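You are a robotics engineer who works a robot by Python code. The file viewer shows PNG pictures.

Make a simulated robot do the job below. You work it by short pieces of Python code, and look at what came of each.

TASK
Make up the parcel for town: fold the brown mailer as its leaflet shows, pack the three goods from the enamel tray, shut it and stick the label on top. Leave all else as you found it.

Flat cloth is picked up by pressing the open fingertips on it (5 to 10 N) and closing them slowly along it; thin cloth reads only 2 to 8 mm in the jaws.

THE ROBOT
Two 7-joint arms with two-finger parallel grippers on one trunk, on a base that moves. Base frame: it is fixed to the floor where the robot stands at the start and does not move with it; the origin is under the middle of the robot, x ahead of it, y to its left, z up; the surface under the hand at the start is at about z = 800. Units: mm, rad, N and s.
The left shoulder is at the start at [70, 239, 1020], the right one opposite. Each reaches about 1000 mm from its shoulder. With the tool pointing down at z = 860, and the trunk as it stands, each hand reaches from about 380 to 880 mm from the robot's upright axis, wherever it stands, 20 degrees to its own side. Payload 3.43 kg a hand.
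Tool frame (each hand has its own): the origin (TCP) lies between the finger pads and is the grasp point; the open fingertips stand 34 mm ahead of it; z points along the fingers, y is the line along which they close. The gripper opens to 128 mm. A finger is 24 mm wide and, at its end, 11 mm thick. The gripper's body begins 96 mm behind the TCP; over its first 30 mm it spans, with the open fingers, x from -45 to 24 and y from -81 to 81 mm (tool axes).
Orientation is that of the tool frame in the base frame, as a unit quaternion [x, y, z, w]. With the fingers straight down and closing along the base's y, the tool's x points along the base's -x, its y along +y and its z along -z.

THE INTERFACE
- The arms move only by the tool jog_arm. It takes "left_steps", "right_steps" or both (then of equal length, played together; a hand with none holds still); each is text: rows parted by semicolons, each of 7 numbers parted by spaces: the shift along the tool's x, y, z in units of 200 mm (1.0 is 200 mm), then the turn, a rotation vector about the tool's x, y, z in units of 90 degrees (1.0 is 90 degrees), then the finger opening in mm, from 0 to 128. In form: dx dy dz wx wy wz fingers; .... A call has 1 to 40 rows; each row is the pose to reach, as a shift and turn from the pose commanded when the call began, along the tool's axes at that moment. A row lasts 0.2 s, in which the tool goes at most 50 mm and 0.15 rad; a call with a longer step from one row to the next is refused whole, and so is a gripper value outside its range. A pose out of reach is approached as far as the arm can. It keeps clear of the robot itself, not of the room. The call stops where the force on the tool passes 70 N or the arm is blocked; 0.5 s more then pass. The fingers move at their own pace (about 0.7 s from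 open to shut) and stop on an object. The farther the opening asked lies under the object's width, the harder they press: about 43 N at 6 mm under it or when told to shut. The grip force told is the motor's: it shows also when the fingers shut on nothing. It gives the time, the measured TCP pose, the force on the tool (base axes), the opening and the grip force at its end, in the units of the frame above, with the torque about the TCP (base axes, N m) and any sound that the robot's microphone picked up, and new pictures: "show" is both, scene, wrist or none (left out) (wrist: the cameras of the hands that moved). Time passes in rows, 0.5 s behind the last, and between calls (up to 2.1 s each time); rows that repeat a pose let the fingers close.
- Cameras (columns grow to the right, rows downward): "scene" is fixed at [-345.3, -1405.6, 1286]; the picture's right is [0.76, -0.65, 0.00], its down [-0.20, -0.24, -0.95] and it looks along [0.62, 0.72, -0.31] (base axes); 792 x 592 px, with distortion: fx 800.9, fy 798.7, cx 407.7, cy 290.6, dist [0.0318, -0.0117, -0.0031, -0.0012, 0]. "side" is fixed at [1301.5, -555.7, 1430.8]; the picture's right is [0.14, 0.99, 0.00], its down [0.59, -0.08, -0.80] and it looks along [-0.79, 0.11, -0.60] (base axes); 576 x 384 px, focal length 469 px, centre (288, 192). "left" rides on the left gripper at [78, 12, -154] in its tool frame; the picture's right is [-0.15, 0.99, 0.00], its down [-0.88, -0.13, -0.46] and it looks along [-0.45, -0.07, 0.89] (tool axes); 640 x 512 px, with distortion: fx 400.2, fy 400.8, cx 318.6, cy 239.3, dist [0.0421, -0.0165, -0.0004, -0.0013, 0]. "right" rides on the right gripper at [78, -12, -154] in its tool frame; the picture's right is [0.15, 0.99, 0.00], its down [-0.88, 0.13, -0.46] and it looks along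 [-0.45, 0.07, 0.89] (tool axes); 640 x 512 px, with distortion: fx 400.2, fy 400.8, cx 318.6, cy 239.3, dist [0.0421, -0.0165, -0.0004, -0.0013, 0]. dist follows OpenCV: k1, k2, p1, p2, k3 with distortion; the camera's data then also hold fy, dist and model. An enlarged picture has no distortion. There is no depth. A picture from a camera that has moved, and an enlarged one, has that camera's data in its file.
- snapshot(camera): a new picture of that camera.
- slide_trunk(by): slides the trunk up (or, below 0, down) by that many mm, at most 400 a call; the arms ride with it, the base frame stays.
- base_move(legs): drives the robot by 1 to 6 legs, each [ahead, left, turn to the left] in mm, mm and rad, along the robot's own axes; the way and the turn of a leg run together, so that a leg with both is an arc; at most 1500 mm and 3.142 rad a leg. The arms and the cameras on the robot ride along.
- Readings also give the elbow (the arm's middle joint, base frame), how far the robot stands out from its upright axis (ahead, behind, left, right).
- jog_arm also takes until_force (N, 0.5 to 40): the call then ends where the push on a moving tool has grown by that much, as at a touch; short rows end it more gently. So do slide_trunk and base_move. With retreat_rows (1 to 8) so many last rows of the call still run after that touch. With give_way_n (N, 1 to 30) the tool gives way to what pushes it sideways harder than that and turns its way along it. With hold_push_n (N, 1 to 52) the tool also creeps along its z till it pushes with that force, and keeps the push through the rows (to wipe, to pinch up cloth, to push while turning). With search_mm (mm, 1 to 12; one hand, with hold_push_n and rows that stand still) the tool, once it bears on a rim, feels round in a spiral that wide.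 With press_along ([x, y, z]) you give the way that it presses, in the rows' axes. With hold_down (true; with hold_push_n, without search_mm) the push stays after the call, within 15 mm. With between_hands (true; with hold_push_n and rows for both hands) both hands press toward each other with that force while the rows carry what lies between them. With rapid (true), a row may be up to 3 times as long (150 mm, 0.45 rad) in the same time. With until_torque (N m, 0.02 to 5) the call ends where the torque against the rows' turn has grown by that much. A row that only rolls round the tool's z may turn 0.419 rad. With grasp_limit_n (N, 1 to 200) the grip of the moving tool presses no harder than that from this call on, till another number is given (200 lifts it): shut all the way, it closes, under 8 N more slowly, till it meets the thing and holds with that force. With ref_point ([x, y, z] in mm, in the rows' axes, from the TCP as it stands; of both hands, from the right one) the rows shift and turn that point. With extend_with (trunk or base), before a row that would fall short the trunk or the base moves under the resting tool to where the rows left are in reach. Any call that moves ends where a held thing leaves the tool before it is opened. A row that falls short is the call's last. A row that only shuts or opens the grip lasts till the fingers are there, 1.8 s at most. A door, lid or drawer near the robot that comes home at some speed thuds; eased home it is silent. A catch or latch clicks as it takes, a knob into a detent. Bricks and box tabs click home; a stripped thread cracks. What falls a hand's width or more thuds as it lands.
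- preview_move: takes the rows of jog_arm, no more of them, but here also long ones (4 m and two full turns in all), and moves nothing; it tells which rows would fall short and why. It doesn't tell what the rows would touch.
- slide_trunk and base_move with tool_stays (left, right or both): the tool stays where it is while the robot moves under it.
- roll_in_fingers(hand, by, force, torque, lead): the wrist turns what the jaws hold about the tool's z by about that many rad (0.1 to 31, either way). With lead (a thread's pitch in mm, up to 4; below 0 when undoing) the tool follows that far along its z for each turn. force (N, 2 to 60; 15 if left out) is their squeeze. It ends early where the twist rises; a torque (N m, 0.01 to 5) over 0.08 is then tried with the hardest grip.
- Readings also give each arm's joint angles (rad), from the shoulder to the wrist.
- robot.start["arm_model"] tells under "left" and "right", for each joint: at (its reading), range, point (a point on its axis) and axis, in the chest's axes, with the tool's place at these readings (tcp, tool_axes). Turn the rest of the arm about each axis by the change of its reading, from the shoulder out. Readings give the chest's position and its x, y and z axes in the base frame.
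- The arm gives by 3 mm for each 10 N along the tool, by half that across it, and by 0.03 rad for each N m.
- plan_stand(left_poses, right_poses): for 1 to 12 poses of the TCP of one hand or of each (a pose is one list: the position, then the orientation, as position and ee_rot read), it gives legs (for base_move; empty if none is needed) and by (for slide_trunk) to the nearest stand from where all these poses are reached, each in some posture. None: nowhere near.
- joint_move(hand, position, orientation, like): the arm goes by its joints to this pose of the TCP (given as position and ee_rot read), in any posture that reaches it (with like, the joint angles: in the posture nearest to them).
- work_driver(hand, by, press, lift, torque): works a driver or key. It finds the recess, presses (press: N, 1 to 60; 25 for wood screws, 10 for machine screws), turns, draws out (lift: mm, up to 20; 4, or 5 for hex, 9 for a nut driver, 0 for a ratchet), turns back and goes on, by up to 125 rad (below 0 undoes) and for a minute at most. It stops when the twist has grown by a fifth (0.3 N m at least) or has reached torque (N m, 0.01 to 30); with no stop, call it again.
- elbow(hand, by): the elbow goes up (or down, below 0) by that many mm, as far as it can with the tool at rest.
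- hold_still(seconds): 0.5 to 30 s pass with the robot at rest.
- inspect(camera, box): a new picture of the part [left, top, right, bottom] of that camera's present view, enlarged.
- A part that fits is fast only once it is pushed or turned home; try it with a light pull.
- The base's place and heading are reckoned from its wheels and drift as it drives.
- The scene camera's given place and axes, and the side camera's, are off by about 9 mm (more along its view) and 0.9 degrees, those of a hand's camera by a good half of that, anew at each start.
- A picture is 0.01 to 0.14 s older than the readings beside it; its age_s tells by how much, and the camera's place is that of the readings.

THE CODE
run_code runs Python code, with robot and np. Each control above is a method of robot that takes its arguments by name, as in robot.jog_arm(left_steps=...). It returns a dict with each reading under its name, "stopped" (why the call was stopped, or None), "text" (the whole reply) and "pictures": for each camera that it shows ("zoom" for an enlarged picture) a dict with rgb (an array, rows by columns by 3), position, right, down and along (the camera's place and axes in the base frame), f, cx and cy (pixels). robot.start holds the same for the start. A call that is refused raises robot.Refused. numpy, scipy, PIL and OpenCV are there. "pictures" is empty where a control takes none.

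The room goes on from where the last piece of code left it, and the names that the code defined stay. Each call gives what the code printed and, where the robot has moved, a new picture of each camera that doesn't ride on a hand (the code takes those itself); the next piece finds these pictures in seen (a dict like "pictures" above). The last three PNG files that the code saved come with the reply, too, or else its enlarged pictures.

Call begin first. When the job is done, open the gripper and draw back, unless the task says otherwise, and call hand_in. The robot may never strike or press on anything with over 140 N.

Request:
begin()

```text
The code runs in /workdir/runs/start0.
clock: 0.0
left_position: [520.6, -29.4, 980.1]
left_ee_rot: [0.001, 1.0, 0.001, -0.001]
left_force: [0.6, -0.4, 1.1]
left_moment: [-0.03, -0.01, -0.03]
left_finger_gap: 127.7
left_gripper_force: 0.0
left_joint angles: [1.758, 0.192, -1.264, 1.702, -1.335, 1.88, -1.567]
left_elbow: [486.4, 291.7, 1109.4]
right_position: [387.4, -461.1, 1024.1]
right_ee_rot: [0.0, 1.0, 0.001, -0.001]
right_force: [-0.3, 0.0, -0.2]
right_moment: [-0.01, 0.0, 0.01]
right_finger_gap: 128.1
right_gripper_force: 0.0
right_joint angles: [0.065, 2.03, 0.304, 2.07, -0.993, 1.646, -2.566]
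right_elbow: [89.9, -618.5, 1219.9]
trunk travel left (down, up): [-500.0, 440.0]
robot x, y, heading: [-2.7, -1.7, -0.002]
stands out: [585.0, 299.0, 356.0, 708.0]
chest position: [3.2, -1.2, 1019.2]
chest axes: [[1.0, 0.0, -0.0032], [0.0, 1.0, 0.0018], [0.0032, -0.0018, 1.0]]
at 0 s; pictures: scene, side
```

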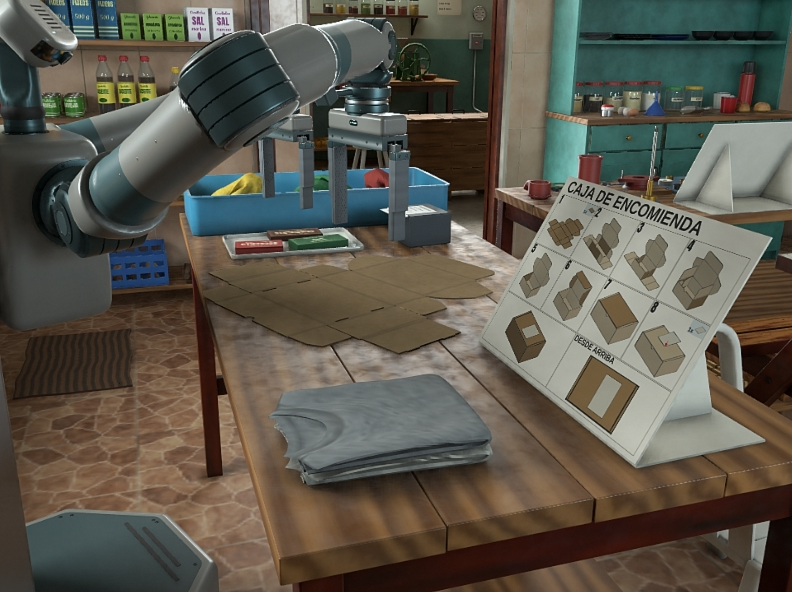

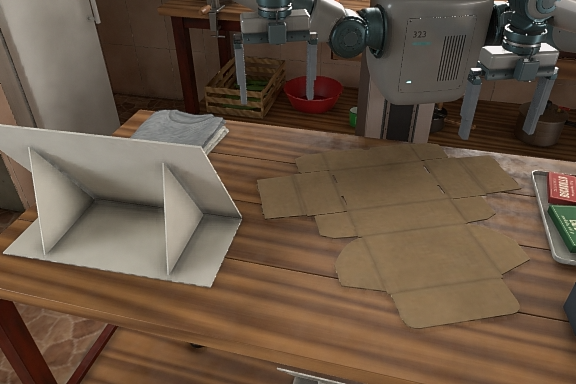

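```python
from PIL import Image
import cv2
def save(p,name):
    Image.fromarray(p['rgb']).save(name)
r=robot.inspect(camera='scene',box=[470,165,790,475])
print(r['text'])
save(r['pictures']['zoom'],'a.png')
r=robot.snapshot(camera='left'); save(r['pictures']['left'],'b.png')
r=robot.snapshot(camera='right'); save(r['pictures']['right'],'c.png')
print(r['pictures']['right'].keys())
print(robot.start.keys())
print(robot.start['arm_model'])
```

```text
1.89 times; it has an f, cx and cy of its own
dict_keys(['position', 'right', 'down', 'along', 'f', 'cx', 'cy', 'fy', 'dist', 'model', 'age_s', 'rgb'])
dict_keys(['stopped', 'text', 'clock', 'left_position', 'left_ee_rot', 'left_force', 'left_moment', 'left_finger_gap', 'left_gripper_force', 'left_joint angles', 'left_elbow', 'right_position', 'right_ee_rot', 'right_force', 'right_moment', 'right_finger_gap', 'right_gripper_force', 'right_joint angles', 'right_elbow', 'trunk travel left (down, up)', 'robot x, y, heading', 'stands out', 'chest position', 'chest axes', 'pictures', 'arm_model'])
{'left': {'at': [1.75737, 0.19216, -1.26327, 1.70117, -1.33588, 1.87972, -1.56731], 'range': [[-1.15192, 2.96706], [-0.40143, 2.56563], [-2.56563, 2.56563], [0.03491, 2.51327], [-2.86234, 2.86234], [-2.00713, 2.00713], [-3.00197, 3.00197]], 'point': [[66.7, 165.1, 0.3], [66.7, 241.3, 0.1], [190.6, 265.9, 23.9], [483.6, 292.7, 90.2], [514.8, 192.4, 130.6], [513.7, -25.5, 200.8], [514.0, -25.6, 145.8]], 'axis': [[0.0, -1.0, 0.0018], [-0.1887, 0.0018, 0.982], [-0.964, -0.1913, -0.1849], [0.2366, -0.2989, -0.9245], [0.0048, 0.9519, -0.3065], [1.0, -0.0033, 0.0053], [-0.0053, 0.0027, 1.0]], 'slides': [False, False, False, False, False, False, False], 'tcp': [515.0, -26.1, -35.2], 'tool_axes': [[-1.0, -0.0002, -0.0053], [-0.0002, 1.0, -0.0027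], [0.0053, -0.0027, -1.0]]}, 'right': {'at': [0.06388, 2.02912, 0.30281, 2.06909, -0.99397, 1.64619, -2.56511], 'range': [[-1.15192, 2.96706], [-0.40143, 2.56563], [-2.56563, 2.56563], [0.03491, 2.51327], [-2.86234, 2.86234], [-2.00713, 2.00713], [-3.00197, 3.00197]], 'point': [[66.7, -161.4, 0.9], [66.7, -237.6, 1.0], [62.9, -352.7, 58.0], [84.5, -617.1, 201.6], [188.2, -582.0, 228.0], [379.3, -457.4, 245.9], [379.6, -457.5, 190.9]], 'axis': [[0.0, -1.0, 0.0018], [-0.9978, -0.0001, -0.067], [-0.0297, -0.896, 0.4431], [-0.3549, 0.4239, 0.8333], [0.835, 0.5447, 0.0786], [-0.5461, 0.8377, -0.0042], [0.005, -0.0017, -1.0]], 'slides': [False, False, False, False, False, False, False], 'tcp': [380.5, -457.8, 9.9], 'tool_axes': [[-1.0, -0.0011, -0.005], [-0.0011, 1.0, -0.0017], [0.005, -0.0017, -1.0]]}}
at 0 s; pictures: a.png, b.png, c.png
```

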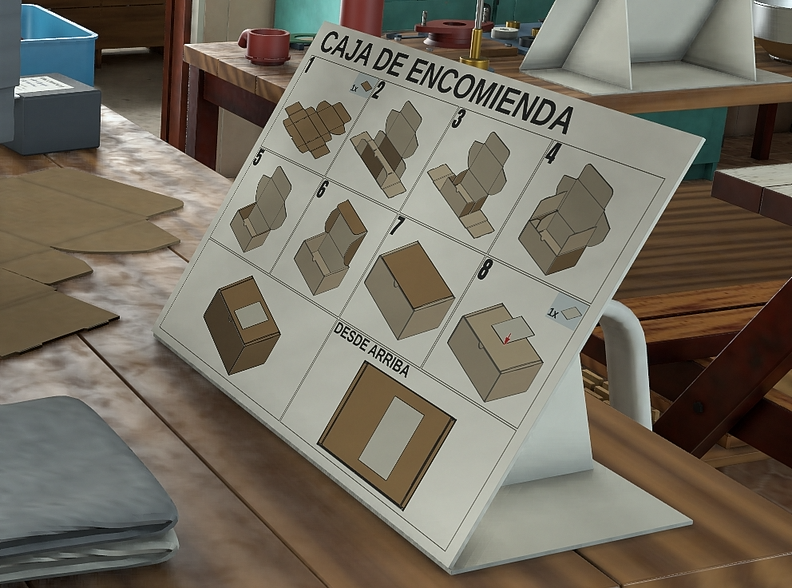

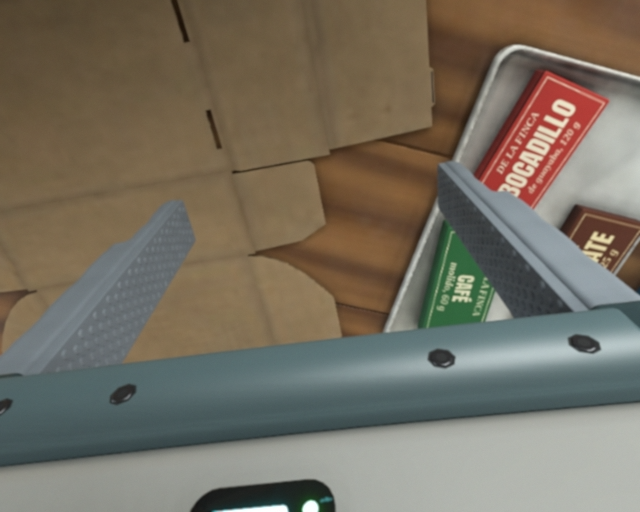

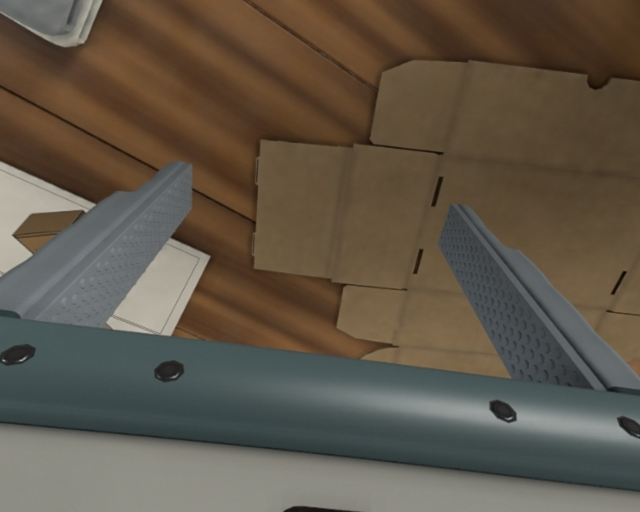

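```python
ims=[]
for box in ([540,190,640,270],[610,215,740,315],[505,245,610,330],[580,275,715,380]):
    r=robot.inspect(camera='scene',box=box)
    ims.append(r['pictures']['zoom']['rgb']); print(ims[-1].shape)
Image.fromarray(ims[0]).resize((ims[0].shape[1]*3//2,ims[0].shape[0]*3//2),Image.LANCZOS).save('a.png')
Image.fromarray(ims[1]).resize((ims[1].shape[1]*3//2,ims[1].shape[0]*3//2),Image.LANCZOS).save('b.png')
Image.fromarray(ims[2]).resize((ims[2].shape[1]*3//2,ims[2].shape[0]*3//2),Image.LANCZOS).save('c.png')
```

```text
(588, 792, 3)
(588, 792, 3)
(588, 792, 3)
(588, 792, 3)
at 0 s; pictures: a.png, b.png, c.png
```

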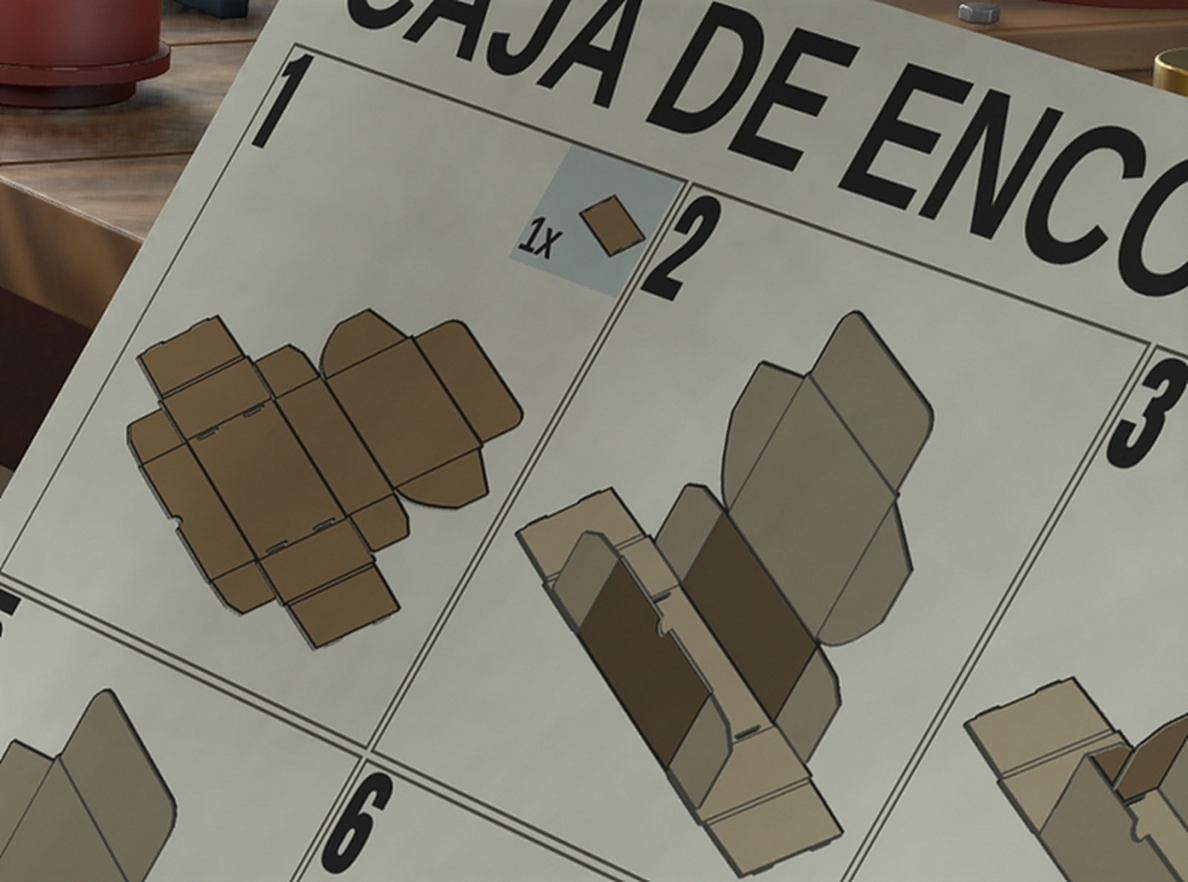

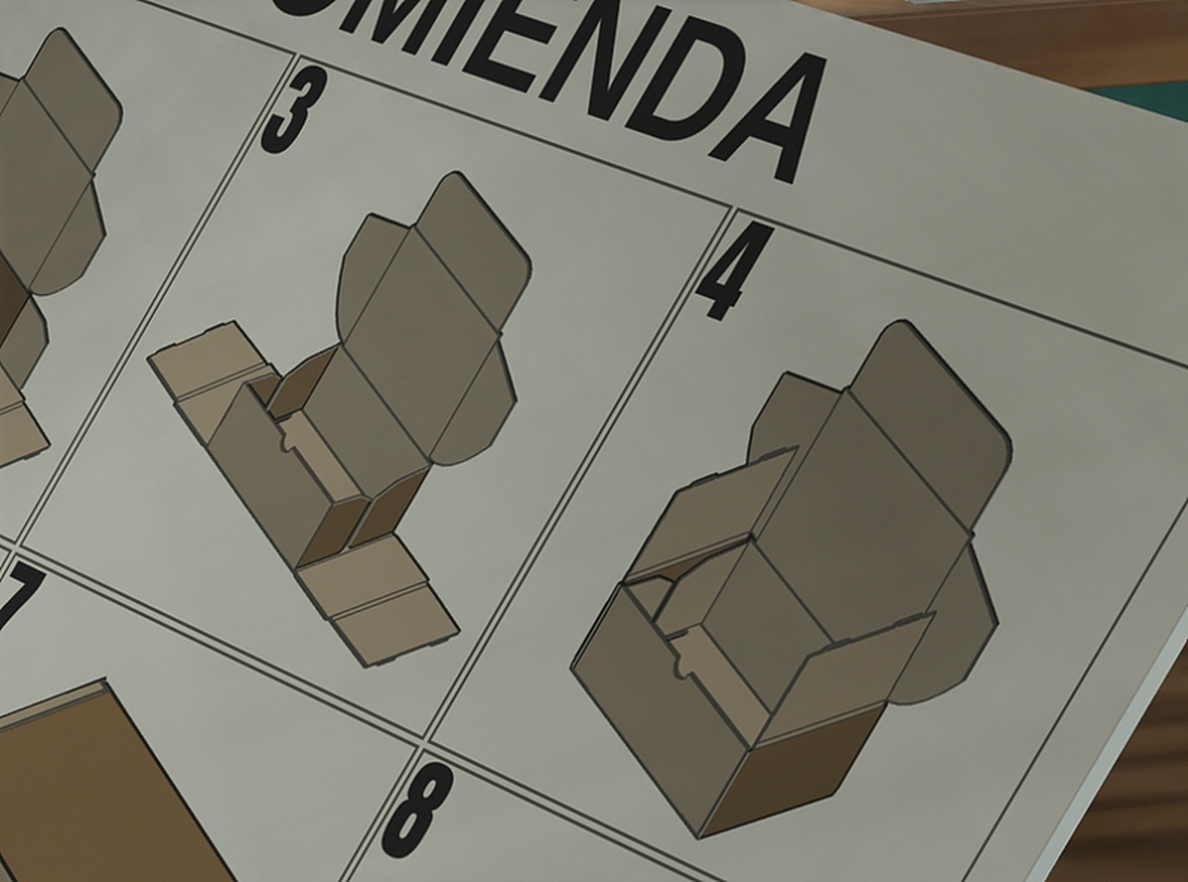

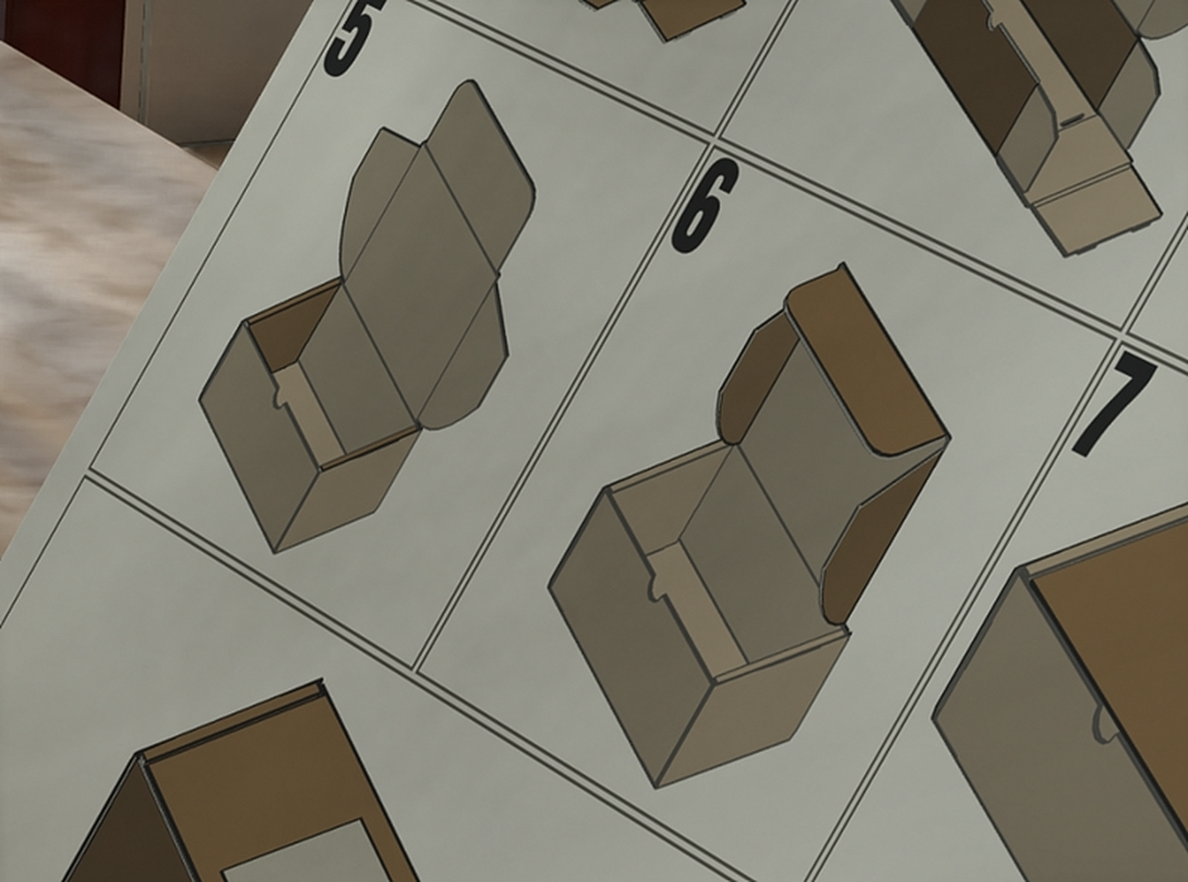

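```python
Image.fromarray(ims[3]).save('a.png')
r=robot.inspect(camera='scene',box=[190,170,510,370]); save(r['pictures']['zoom'],'b.png')
r=robot.inspect(camera='side',box=[240,120,576,344]); save(r['pictures']['zoom'],'c.png')
```

```text
at 0 s; pictures: a.png, b.png, c.png
```

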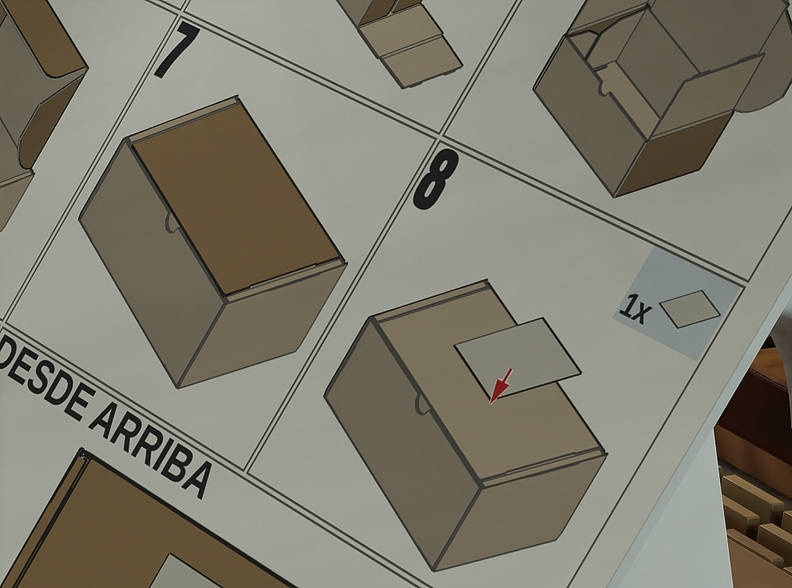

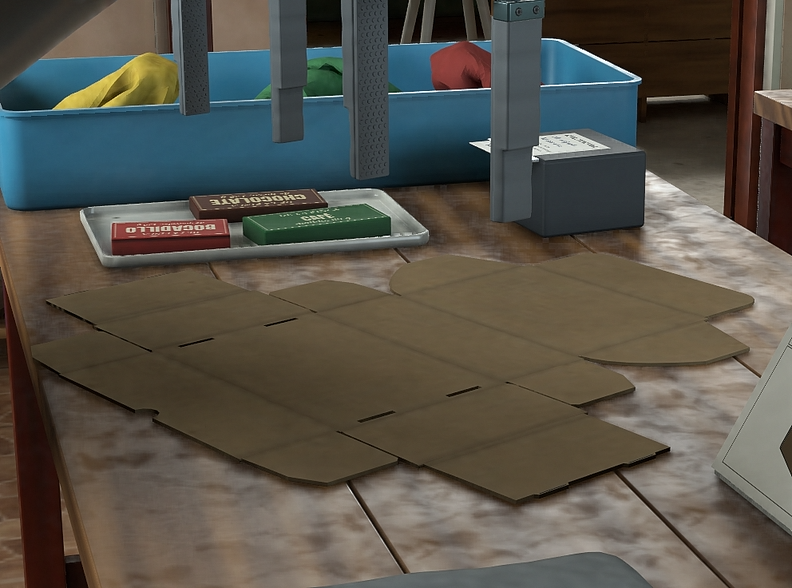

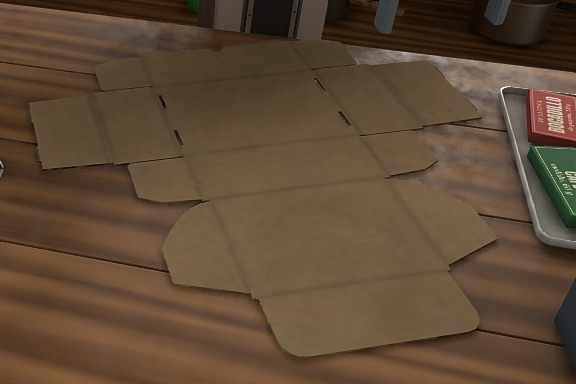

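```python
lib = r'''
import numpy as np, cv2
from PIL import Image, ImageDraw
from scipy.spatial.transform import Rotation as Rot, Slerp
np.set_printoptions(precision=2,suppress=True,linewidth=160)
def save(p,name):
    Image.fromarray(p['rgb'] if isinstance(p,dict) else p).save(name)
def KD(p):
    K=np.array([[p['f'],0,p['cx']],[0,p.get('fy',p['f']) or p['f'],p['cy']],[0,0,1.]])
    d=p.get('dist'); d=np.zeros(5) if d is None else np.array(d,float)
    return K,d
def Rc(p): return np.array([p['right'],p['down'],p['along']],float)
def ray(p,uv):
    K,d=KD(p)
    n=cv2.undistortPoints(np.array([[uv]],float),K,d)[0,0]
    v=Rc(p).T@np.array([n[0],n[1],1.]); return np.array(p['position'],float),v/np.linalg.norm(v)
def onz(p,uv,z):
    o,v=ray(p,uv); return o+v*(z-o[2])/v[2]
def proj(p,X):
    X=np.atleast_2d(np.array(X,float)); K,d=KD(p)
    c=(X-np.array(p['position']))@Rc(p).T
    x=c[:,0]/c[:,2]; y=c[:,1]/c[:,2]; r2=x*x+y*y
    rad=1+d[0]*r2+d[1]*r2*r2+d[4]*r2**3
    xd=x*rad+2*d[2]*x*y+d[3]*(r2+2*x*x); yd=y*rad+d[2]*(r2+2*y*y)+2*d[3]*x*y
    uv=np.stack([K[0,0]*xd+K[0,2],K[1,1]*yd+K[1,2]],1)
    uv[(c[:,2]<=0)|(r2>2.5)]=-1e4
    return uv
def tri(obs):
    A=np.zeros((3,3));b=np.zeros(3);rs=[]
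    for p,uv in obs:
        o,v=ray(p,uv);M=np.eye(3)-np.outer(v,v);A+=M;b+=M@o;rs.append((o,M))
    X=np.linalg.solve(A,b); return X,[float(np.linalg.norm(M@(X-o))) for o,M in rs]
def ortho(p,z,xr,yr,s=1.5,grid=50):
    # up = +x, left = +y
    H=int((xr[1]-xr[0])*s);W=int((yr[1]-yr[0])*s)
    vv,uu=np.mgrid[0:H,0:W]
    X=np.stack([xr[1]-vv/s,yr[1]-uu/s,np.full(vv.shape,z,float)],-1).reshape(-1,3)
    uv=proj(p,X).reshape(H,W,2).astype(np.float32)
    im=cv2.remap(p['rgb'],uv[...,0],uv[...,1],cv2.INTER_CUBIC)
    if grid:
        I=Image.fromarray(im);D=ImageDraw.Draw(I)
        for x in range(int(np.ceil(xr[0]/grid)*grid),int(xr[1]),grid):
            D.text((2,(xr[1]-x)*s-5),str(x),fill=(255,255,0))
            for y in range(int(np.ceil(yr[0]/grid)*grid),int(yr[1]),grid):
                u=(yr[1]-y)*s;v=(xr[1]-x)*s
                D.line([u-3,v,u+3,v],fill=(0,255,255));D.line([u,v-3,u,v+3],fill=(0,255,255))
        for y in range(int(np.ceil(yr[0]/grid)*grid),int(yr[1]),grid):
            D.text(((yr[1]-y)*s-10,2),str(y),fill=(255,255,0))
        im=np.array(I)
    return im
'''
open('lib1.py','w').write(lib); exec(lib)
pl=robot.snapshot(camera='left')['pictures']['left']; pr=robot.snapshot(camera='right')['pictures']['right']
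ps=robot.snapshot(camera='side')['pictures']['side']; pc=robot.snapshot(camera='scene')['pictures']['scene']
save(ortho(ps,800,(200,1000),(-900,300),1.0),'a.png')
save(ortho(pc,800,(100,1100),(-1100,600),0.7,100),'b.png')
save(np.vstack([ortho(pl,800,(250,750),(-700,300),1.0),ortho(pr,800,(250,750),(-700,300),1.0)]),'c.png')
```

```text
at 0 s; pictures: a.png, b.png, c.png
```

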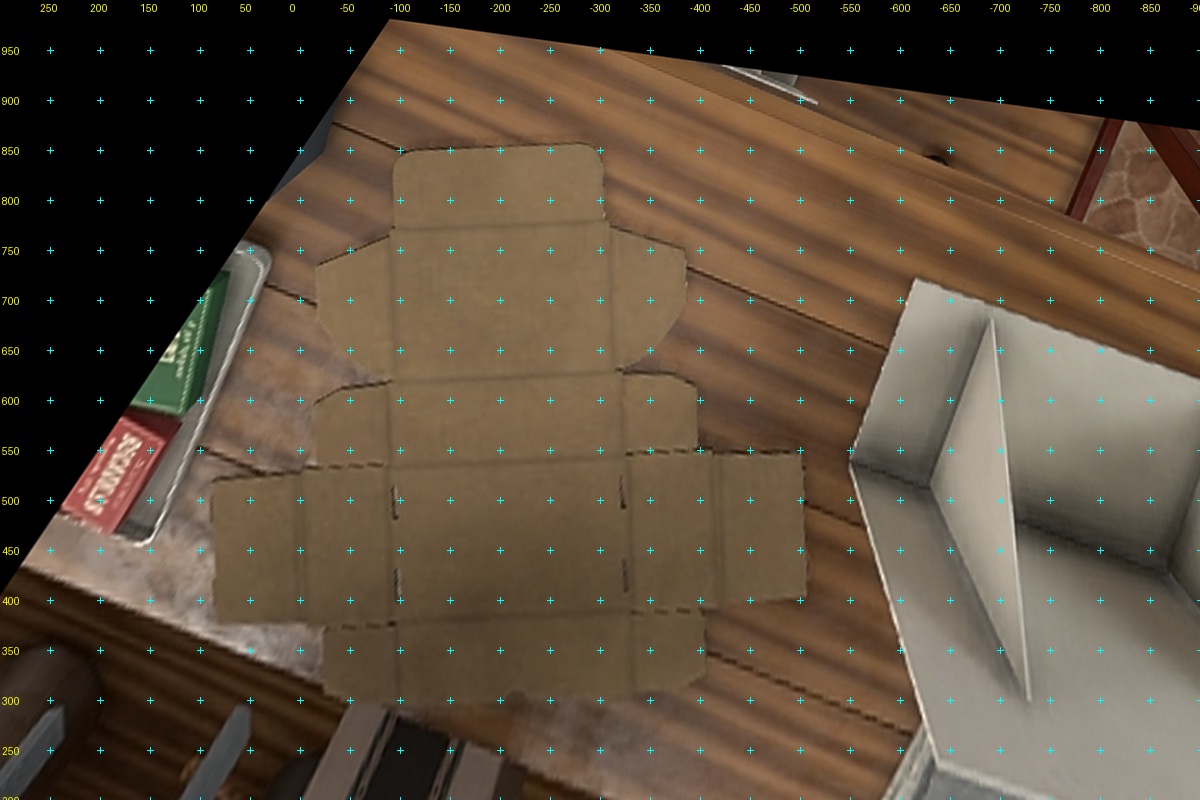

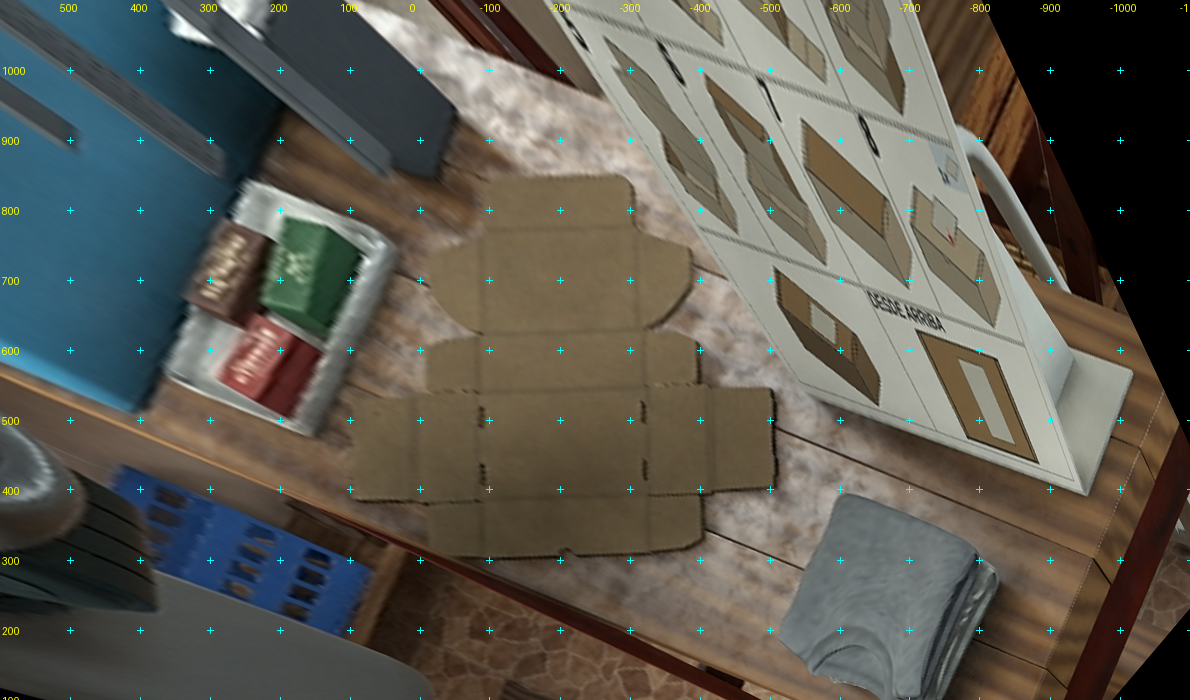

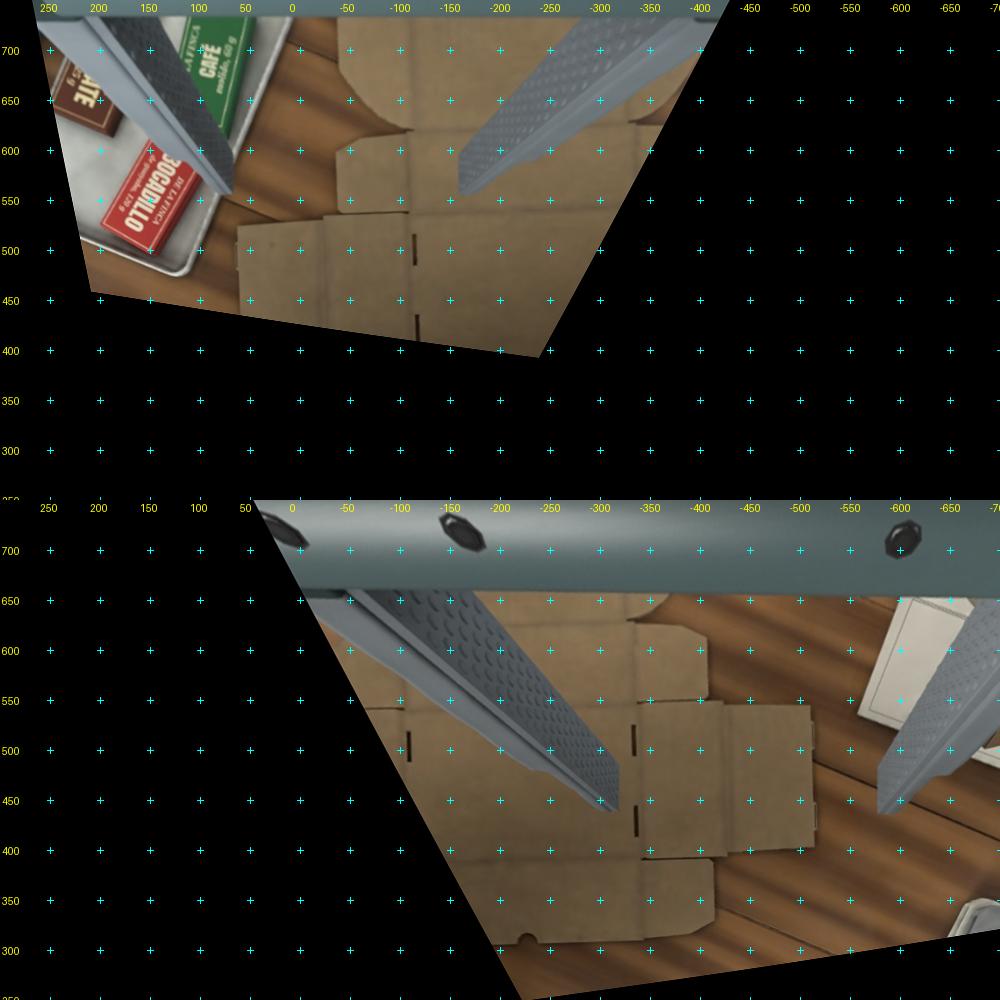

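```python
import time
lib = r'''
S=dict(robot.start) if 'S' not in globals() else S
def meas(h,r=None):
    r=r or S
    return np.array(r[h+'_position'],float),Rot.from_quat(r[h+'_ee_rot']).as_matrix()
if 'CMD' not in globals():
    CMD={h:meas(h) for h in('left','right')}; GR={'left':128.,'right':128.}
def U(v):
    v=np.array(v,float);return v/np.linalg.norm(v)
def ori(z,y):
    z=U(z);y=np.array(y,float);y=U(y-z*(y@z));return np.column_stack([np.cross(y,z),y,z])
def rotv(ax,deg): return Rot.from_rotvec(U(ax)*np.radians(deg)).as_matrix()
DOWN=ori([0,0,-1],[0,1,0])
def down(yaw): return rotv([0,0,1],yaw)@DOWN
def rep(r=None,hs=('left','right')):
    r=r or S
    for h in hs:
        p,R=meas(h,r)
        print(h[0].upper(),p,'cmd-m',CMD[h][0]-p,'z',R[:,2],'F',np.array(r[h+'_force']),'gap',r[h+'_finger_gap'],'gf',r[h+'_gripper_force'])
    ex=[l for l in r['text'].split('\n') if not l.startswith(('left_','right_','clock','trunk travel','robot x','stands out','chest '))]
    if r['stopped'] or ex: print('   ',r['stopped'],ex)
def upd(r):
    S.update(r); return r
def sync(h=None):
    for k in ([h] if h else ['left','right']): CMD[k]=meas(k)
def rowstr(h,poses):
    p0,R0=CMD[h];out=[]
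    for p,R,g in poses:
        d=R0.T@(np.array(p)-p0)/200; w=Rot.from_matrix(R0.T@R).as_rotvec()/(np.pi/2)
        out.append(' '.join('%.5f'%v for v in(*d,*w))+' %.1f'%g)
    return '; '.join(out)
def wp(h,w,prev):
    w=list(w)+[None]*(3-len(w))
    return (prev[0] if w[0] is None else np.array(w[0],float), prev[1] if w[1] is None else w[1], prev[2] if w[2] is None else w[2])
def plan(L=None,R=None,v=40,a=0.13):
    W={h:w for h,w in(('left',L),('right',R)) if w is not None}
    n=max(len(w) for w in W.values())
    prev={h:(*CMD[h],GR[h]) for h in W};P={h:[] for h in W}
    for i in range(n):
        nx={h:(wp(h,W[h][i],prev[h]) if i<len(W[h]) else prev[h]) for h in W}
        k=1
        for h in W:
            k=max(k,int(np.ceil(np.linalg.norm(nx[h][0]-prev[h][0])/v-1e-6)),int(np.ceil(Rot.from_matrix(prev[h][1].T@nx[h][1]).magnitude()/a-1e-6)))
        for h in W:
            rv=Rot.from_matrix(prev[h][1].T@nx[h][1]).as_rotvec()
            for j in range(1,k+1):
                t=j/k
                P[h].append((prev[h][0]*(1-t)+nx[h][0]*t,prev[h][1]@Rot.from_rotvec(rv*t).as_matrix(),prev[h][2]*(1-t)+nx[h][2]*t))
        prev=nx
    return P
def move(L=None,R=None,v=40,a=0.13,hold=0,q=False,**kw):
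    P=plan(L,R,v,a)
    for h in P: P[h]+= [P[h][-1]]*hold
    n=len(next(iter(P.values())));i=0
    while i<n:
        j=min(n,i+40)
        # keep the turn of one call under about 150 degrees
        for h in P:
            for k in range(i,j):
                if Rot.from_matrix(CMD[h][1].T@P[h][k][1]).magnitude()>2.6: j=max(i+1,k);break
        r=upd(robot.jog_arm(**{h+'_steps':rowstr(h,P[h][i:j]) for h in P},**kw))
        bad=bool(r['stopped'])
        for h in P:
            CMD[h]=P[h][j-1][:2];GR[h]=P[h][j-1][2]
            p,Rm=meas(h)
            F=np.array(r[h+'_force'])
            if r['stopped'] or 'hold_push_n' in kw or np.linalg.norm(p-CMD[h][0])>4+0.35*np.linalg.norm(F):
                if not r['stopped'] and 'hold_push_n' not in kw: print('!! off',h,CMD[h][0]-p); bad=True
                Ft=Rm.T@F
                CMD[h]=(p-Rm@(Ft*np.array([.15,.15,.3])),Rm)
        if bad: break
        i=j
    if not q or bad: rep(r,list(P))
    return r
def prev_(L=None,R=None):
    W={h:w for h,w in(('left',L),('right',R)) if w is not None};kw={}
    for h in W:
        pv=(*CMD[h],GR[h]);P=[]
        for w in W[h]: pv=wp(h,w,pv);P.append(pv)
        kw[h+'_steps']=rowstr(h,P)
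    r=robot.preview_move(**kw);print(r['text']);return r
def snap(c): return robot.snapshot(camera=c)['pictures'][c]
def zoom(c,box): return robot.inspect(camera=c,box=[int(b) for b in box])['pictures']['zoom']
'''
open('lib2.py','w').write(lib); exec(lib)
prev_(R=[([400,-222,1080],DOWN)],L=[([520,130,1080],DOWN)])
move(R=[([400,-300,1080],DOWN)],L=[([520,130,1080],DOWN)])
print(S['text'])
pl=snap('left');pr=snap('right');save(pl,'a.png');save(pr,'b.png')
```

```text
every row is in reach
!! off right [ 3.3 -1.  -2.8]
L [ 517.7  130.8 1077.8] cmd-m [ 2.3 -0.8  2.2] z [-0.  0. -1.] F [1.1 0.  0. ] gap 127.7 gf 0.1
R [ 396.7 -299.  1082.8] cmd-m [ 0.1  -0.03  0.18] z [ 0.  0. -1.] F [-0.7  0.2 -0.6] gap 128.1 gf 0.0
    None ["left joints allow a turn about the tool's z of: [1.222, -5.411]", "right joints allow a turn about the tool's z of: [5.585, -0.873]"]
clock: 2.5
left_position: [517.7, 130.8, 1077.8]
left_ee_rot: [0.001, 1.0, 0.001, -0.001]
left_force: [1.1, 0.0, 0.0]
left_moment: [0.02, 0.01, -0.03]
left_finger_gap: 127.7
left_gripper_force: 0.1
left_joint angles: [2.143, 0.545, -1.548, 1.751, -1.025, 1.785, -1.869]
left_elbow: [392.5, 434.5, 1233.4]
right_position: [396.7, -299.0, 1082.8]
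right_ee_rot: [-0.001, 1.0, 0.0, 0.001]
right_force: [-0.7, 0.2, -0.6]
right_moment: [0.0, -0.01, 0.0]
right_finger_gap: 128.1
right_gripper_force: 0.0
right_joint angles: [-0.15, 2.36, 0.635, 2.1, -0.716, 1.466, -2.335]
right_elbow: [144.7, -525.7, 1329.4]
left joints allow a turn about the tool's z of: [1.222, -5.411]
right joints allow a turn about the tool's z of: [5.585, -0.873]
trunk travel left (down, up): [-500.0, 440.0]
robot x, y, heading: [-2.7, -1.7, -0.002]
stands out: [567.0, 299.0, 501.0, 614.0]
chest position: [3.6, -0.2, 1020.9]
chest axes: [[1.0, 0.0, -0.0031], [0.0, 1.0, 0.0005], [0.0031, -0.0005, 1.0]]
at 3 s; pictures: scene, side, a.png, b.png
```

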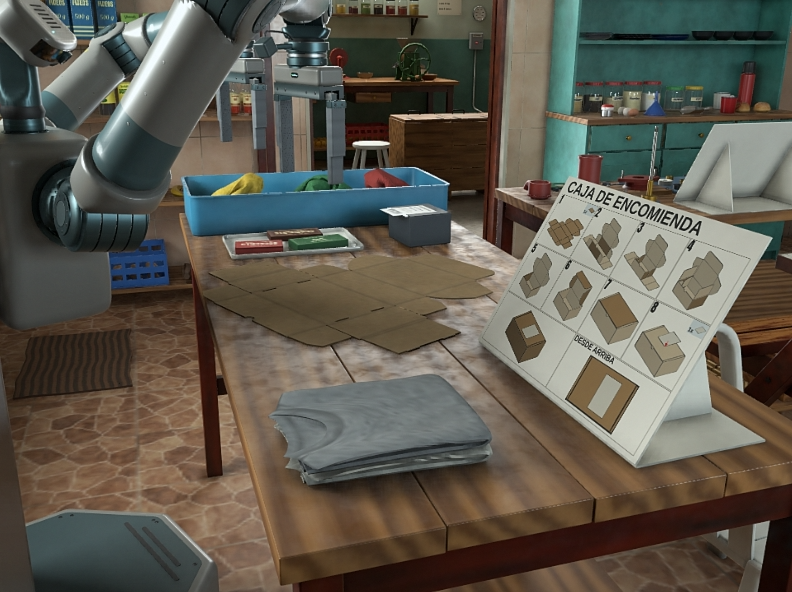

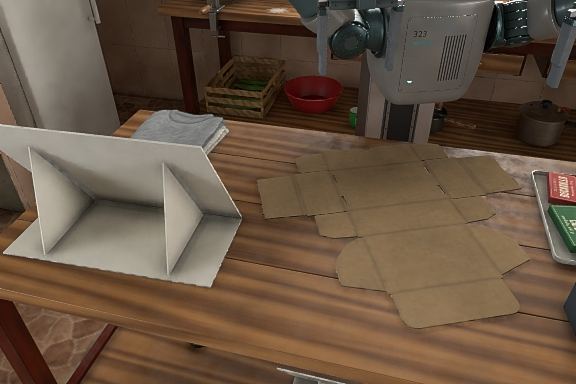

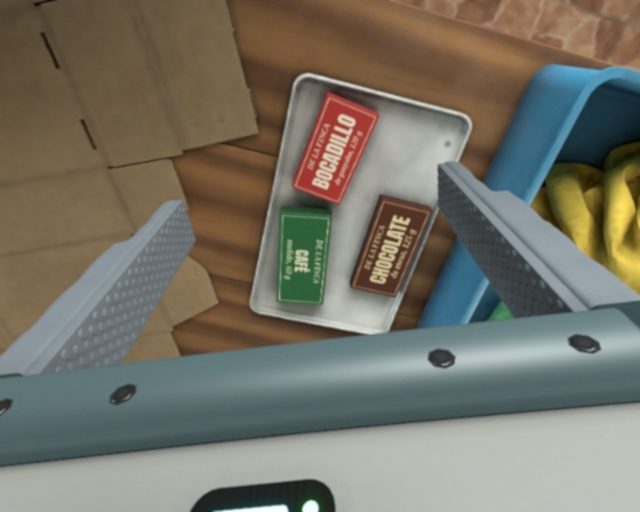

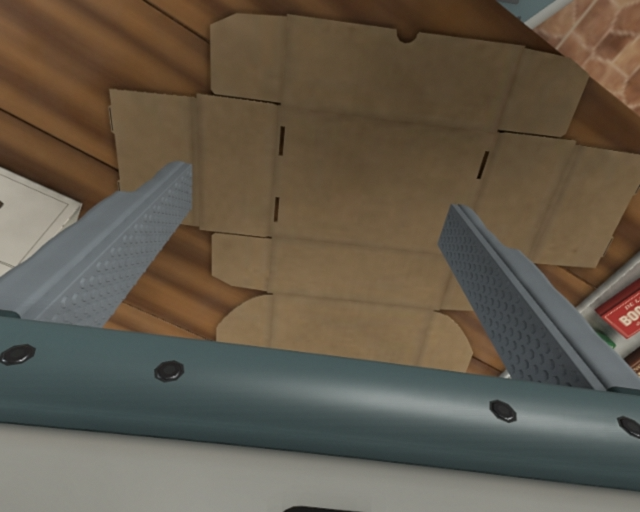

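```python
views=[]
def grab(h):
    r=robot.snapshot(camera=h);p=r['pictures'][h]
    views.append((h,p,meas(h)))
grab('left');grab('right')
sync()
seqL=[([560,100,1000],down(0)),([620,60,1040],down(-30)),([680,120,1050],down(-70)),([720,80,1080],down(-20)@rotv([0,1,0],-15)),([600,150,1000],down(-90))]
seqR=[([420,-330,1000],down(0)),([520,-330,1050],down(25)),([560,-300,1060],down(70)),([600,-280,1080],down(10)@rotv([0,1,0],-15)),([480,-330,1000],down(90))]
for a,b in zip(seqL,seqR):
    move(L=[a],R=[b],hold=2);grab('left');grab('right')
im=np.vstack([np.hstack([cv2.resize(v[1]['rgb'],(480,384)) for v in views[i:i+4]]) for i in (0,4,8)])
save(im,'a.png')
```

```text
L [ 559.3  100.6 1001.8] cmd-m [ 0.7 -0.6 -1.8] z [ 0. -0. -1.] F [ 0.5 -0.1 -0.3] gap 127.7 gf 0.0
R [ 421.2 -330.6 1000.7] cmd-m [-1.2  0.6 -0.7] z [ 0.  0. -1.] F [0.3 0.1 1. ] gap 128.1 gf 0.0
    None ["left joints allow a turn about the tool's z of: [1.222, -5.411]", "right joints allow a turn about the tool's z of: [5.585, -0.873]"]
L [ 621.    60.5 1042.6] cmd-m [-1.  -0.5 -2.6] z [-0. -0. -1.] F [ 1.2 -0.2 -0.6] gap 127.7 gf 0.1
R [ 521.4 -332.4 1048.9] cmd-m [-1.4  2.4  1.1] z [-0. -0. -1.] F [ 0.5  0.4 -0.6] gap 128.1 gf 0.1
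    None ["left joints allow a turn about the tool's z of: [0.524, -5.934]", "right joints allow a turn about the tool's z of: [6.109, -0.175]"]
!! off left [26.5 26.4  2.1]
!! off right [20.1 14.4  5.9]
L [ 653.5   93.6 1047.9] cmd-m [-0.06 -0.09 -0.15] z [ 0.01 -0.   -1.  ] F [0.4 0.6 0.5] gap 127.7 gf 0.0
R [ 539.9 -314.4 1054.1] cmd-m [-0.05  0.03 -0.21] z [-0.  0. -1.] F [ 0.3 -0.2  0.7] gap 128.1 gf 0.0
    None ['left hand out of reach, approached as far as the arm can: row 5 (row 5: joint 6, 7 at its end (1 is at the shoulder); short by 14.0 mm and 0.105 rad)', 'right hand out of reach, approached as far as the arm can: row 5 (row 5: joint 1, 6, 7 at its end (1 is at the shoulder); short by 9.0 mm and 0.157 rad)', "left joints allow a turn about the tool's z of: [0.0, -6.109]", "right joints allow a turn about the tool's z of: [6.283, 0.0]"]
L [ 721.3   80.6 1080.9] cmd-m [-1.3 -0.6 -0.9] z [ 0.24 -0.09 -0.97] F [-0.4 -0.2 -0.2] gap 127.7 gf 0.0
R [ 602.1 -279.2 1081.5] cmd-m [-2.1 -0.8 -1.5] z [ 0.25  0.04 -0.97] F [ 0.4  0.8 -0.5] gap 128.1 gf 0.1
    None ["left joints allow a turn about the tool's z of: [0.349, -5.934]", "right joints allow a turn about the tool's z of: [5.585, -0.524]"]
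!! off left [-64.9  37.2 -43.7]
!! off right [-61.4 -26.5 -40.8]
L [ 664.9  112.8 1043.7] cmd-m [ 0.    0.09 -0.08] z [ 0.12 -0.09 -0.99] F [ 0.  -0.6  0.3] gap 127.7 gf 0.0
R [ 541.4 -303.5 1040.8] cmd-m [-0.07 -0.06  0.07] z [ 0.13  0.07 -0.99] F [ 0.4  0.4 -0.2] gap 128.1 gf 0.1
    None ['left hand out of reach, approached as far as the arm can: row 6 (row 6: joint 6, 7 at its end (1 is at the shoulder); short by 13.0 mm and 0.105 rad)', 'right hand out of reach, approached as far as the arm can: row 6 (row 6: joint 1, 7 at its end (1 is at the shoulder); short by 6.0 mm and 0.07 rad)', "left joints allow a turn about the tool's z of: [0.0, -5.934]", "right joints allow a turn about the tool's z of: [6.283, 0.0]"]
at 11 s; pictures: scene, side, a.png
```

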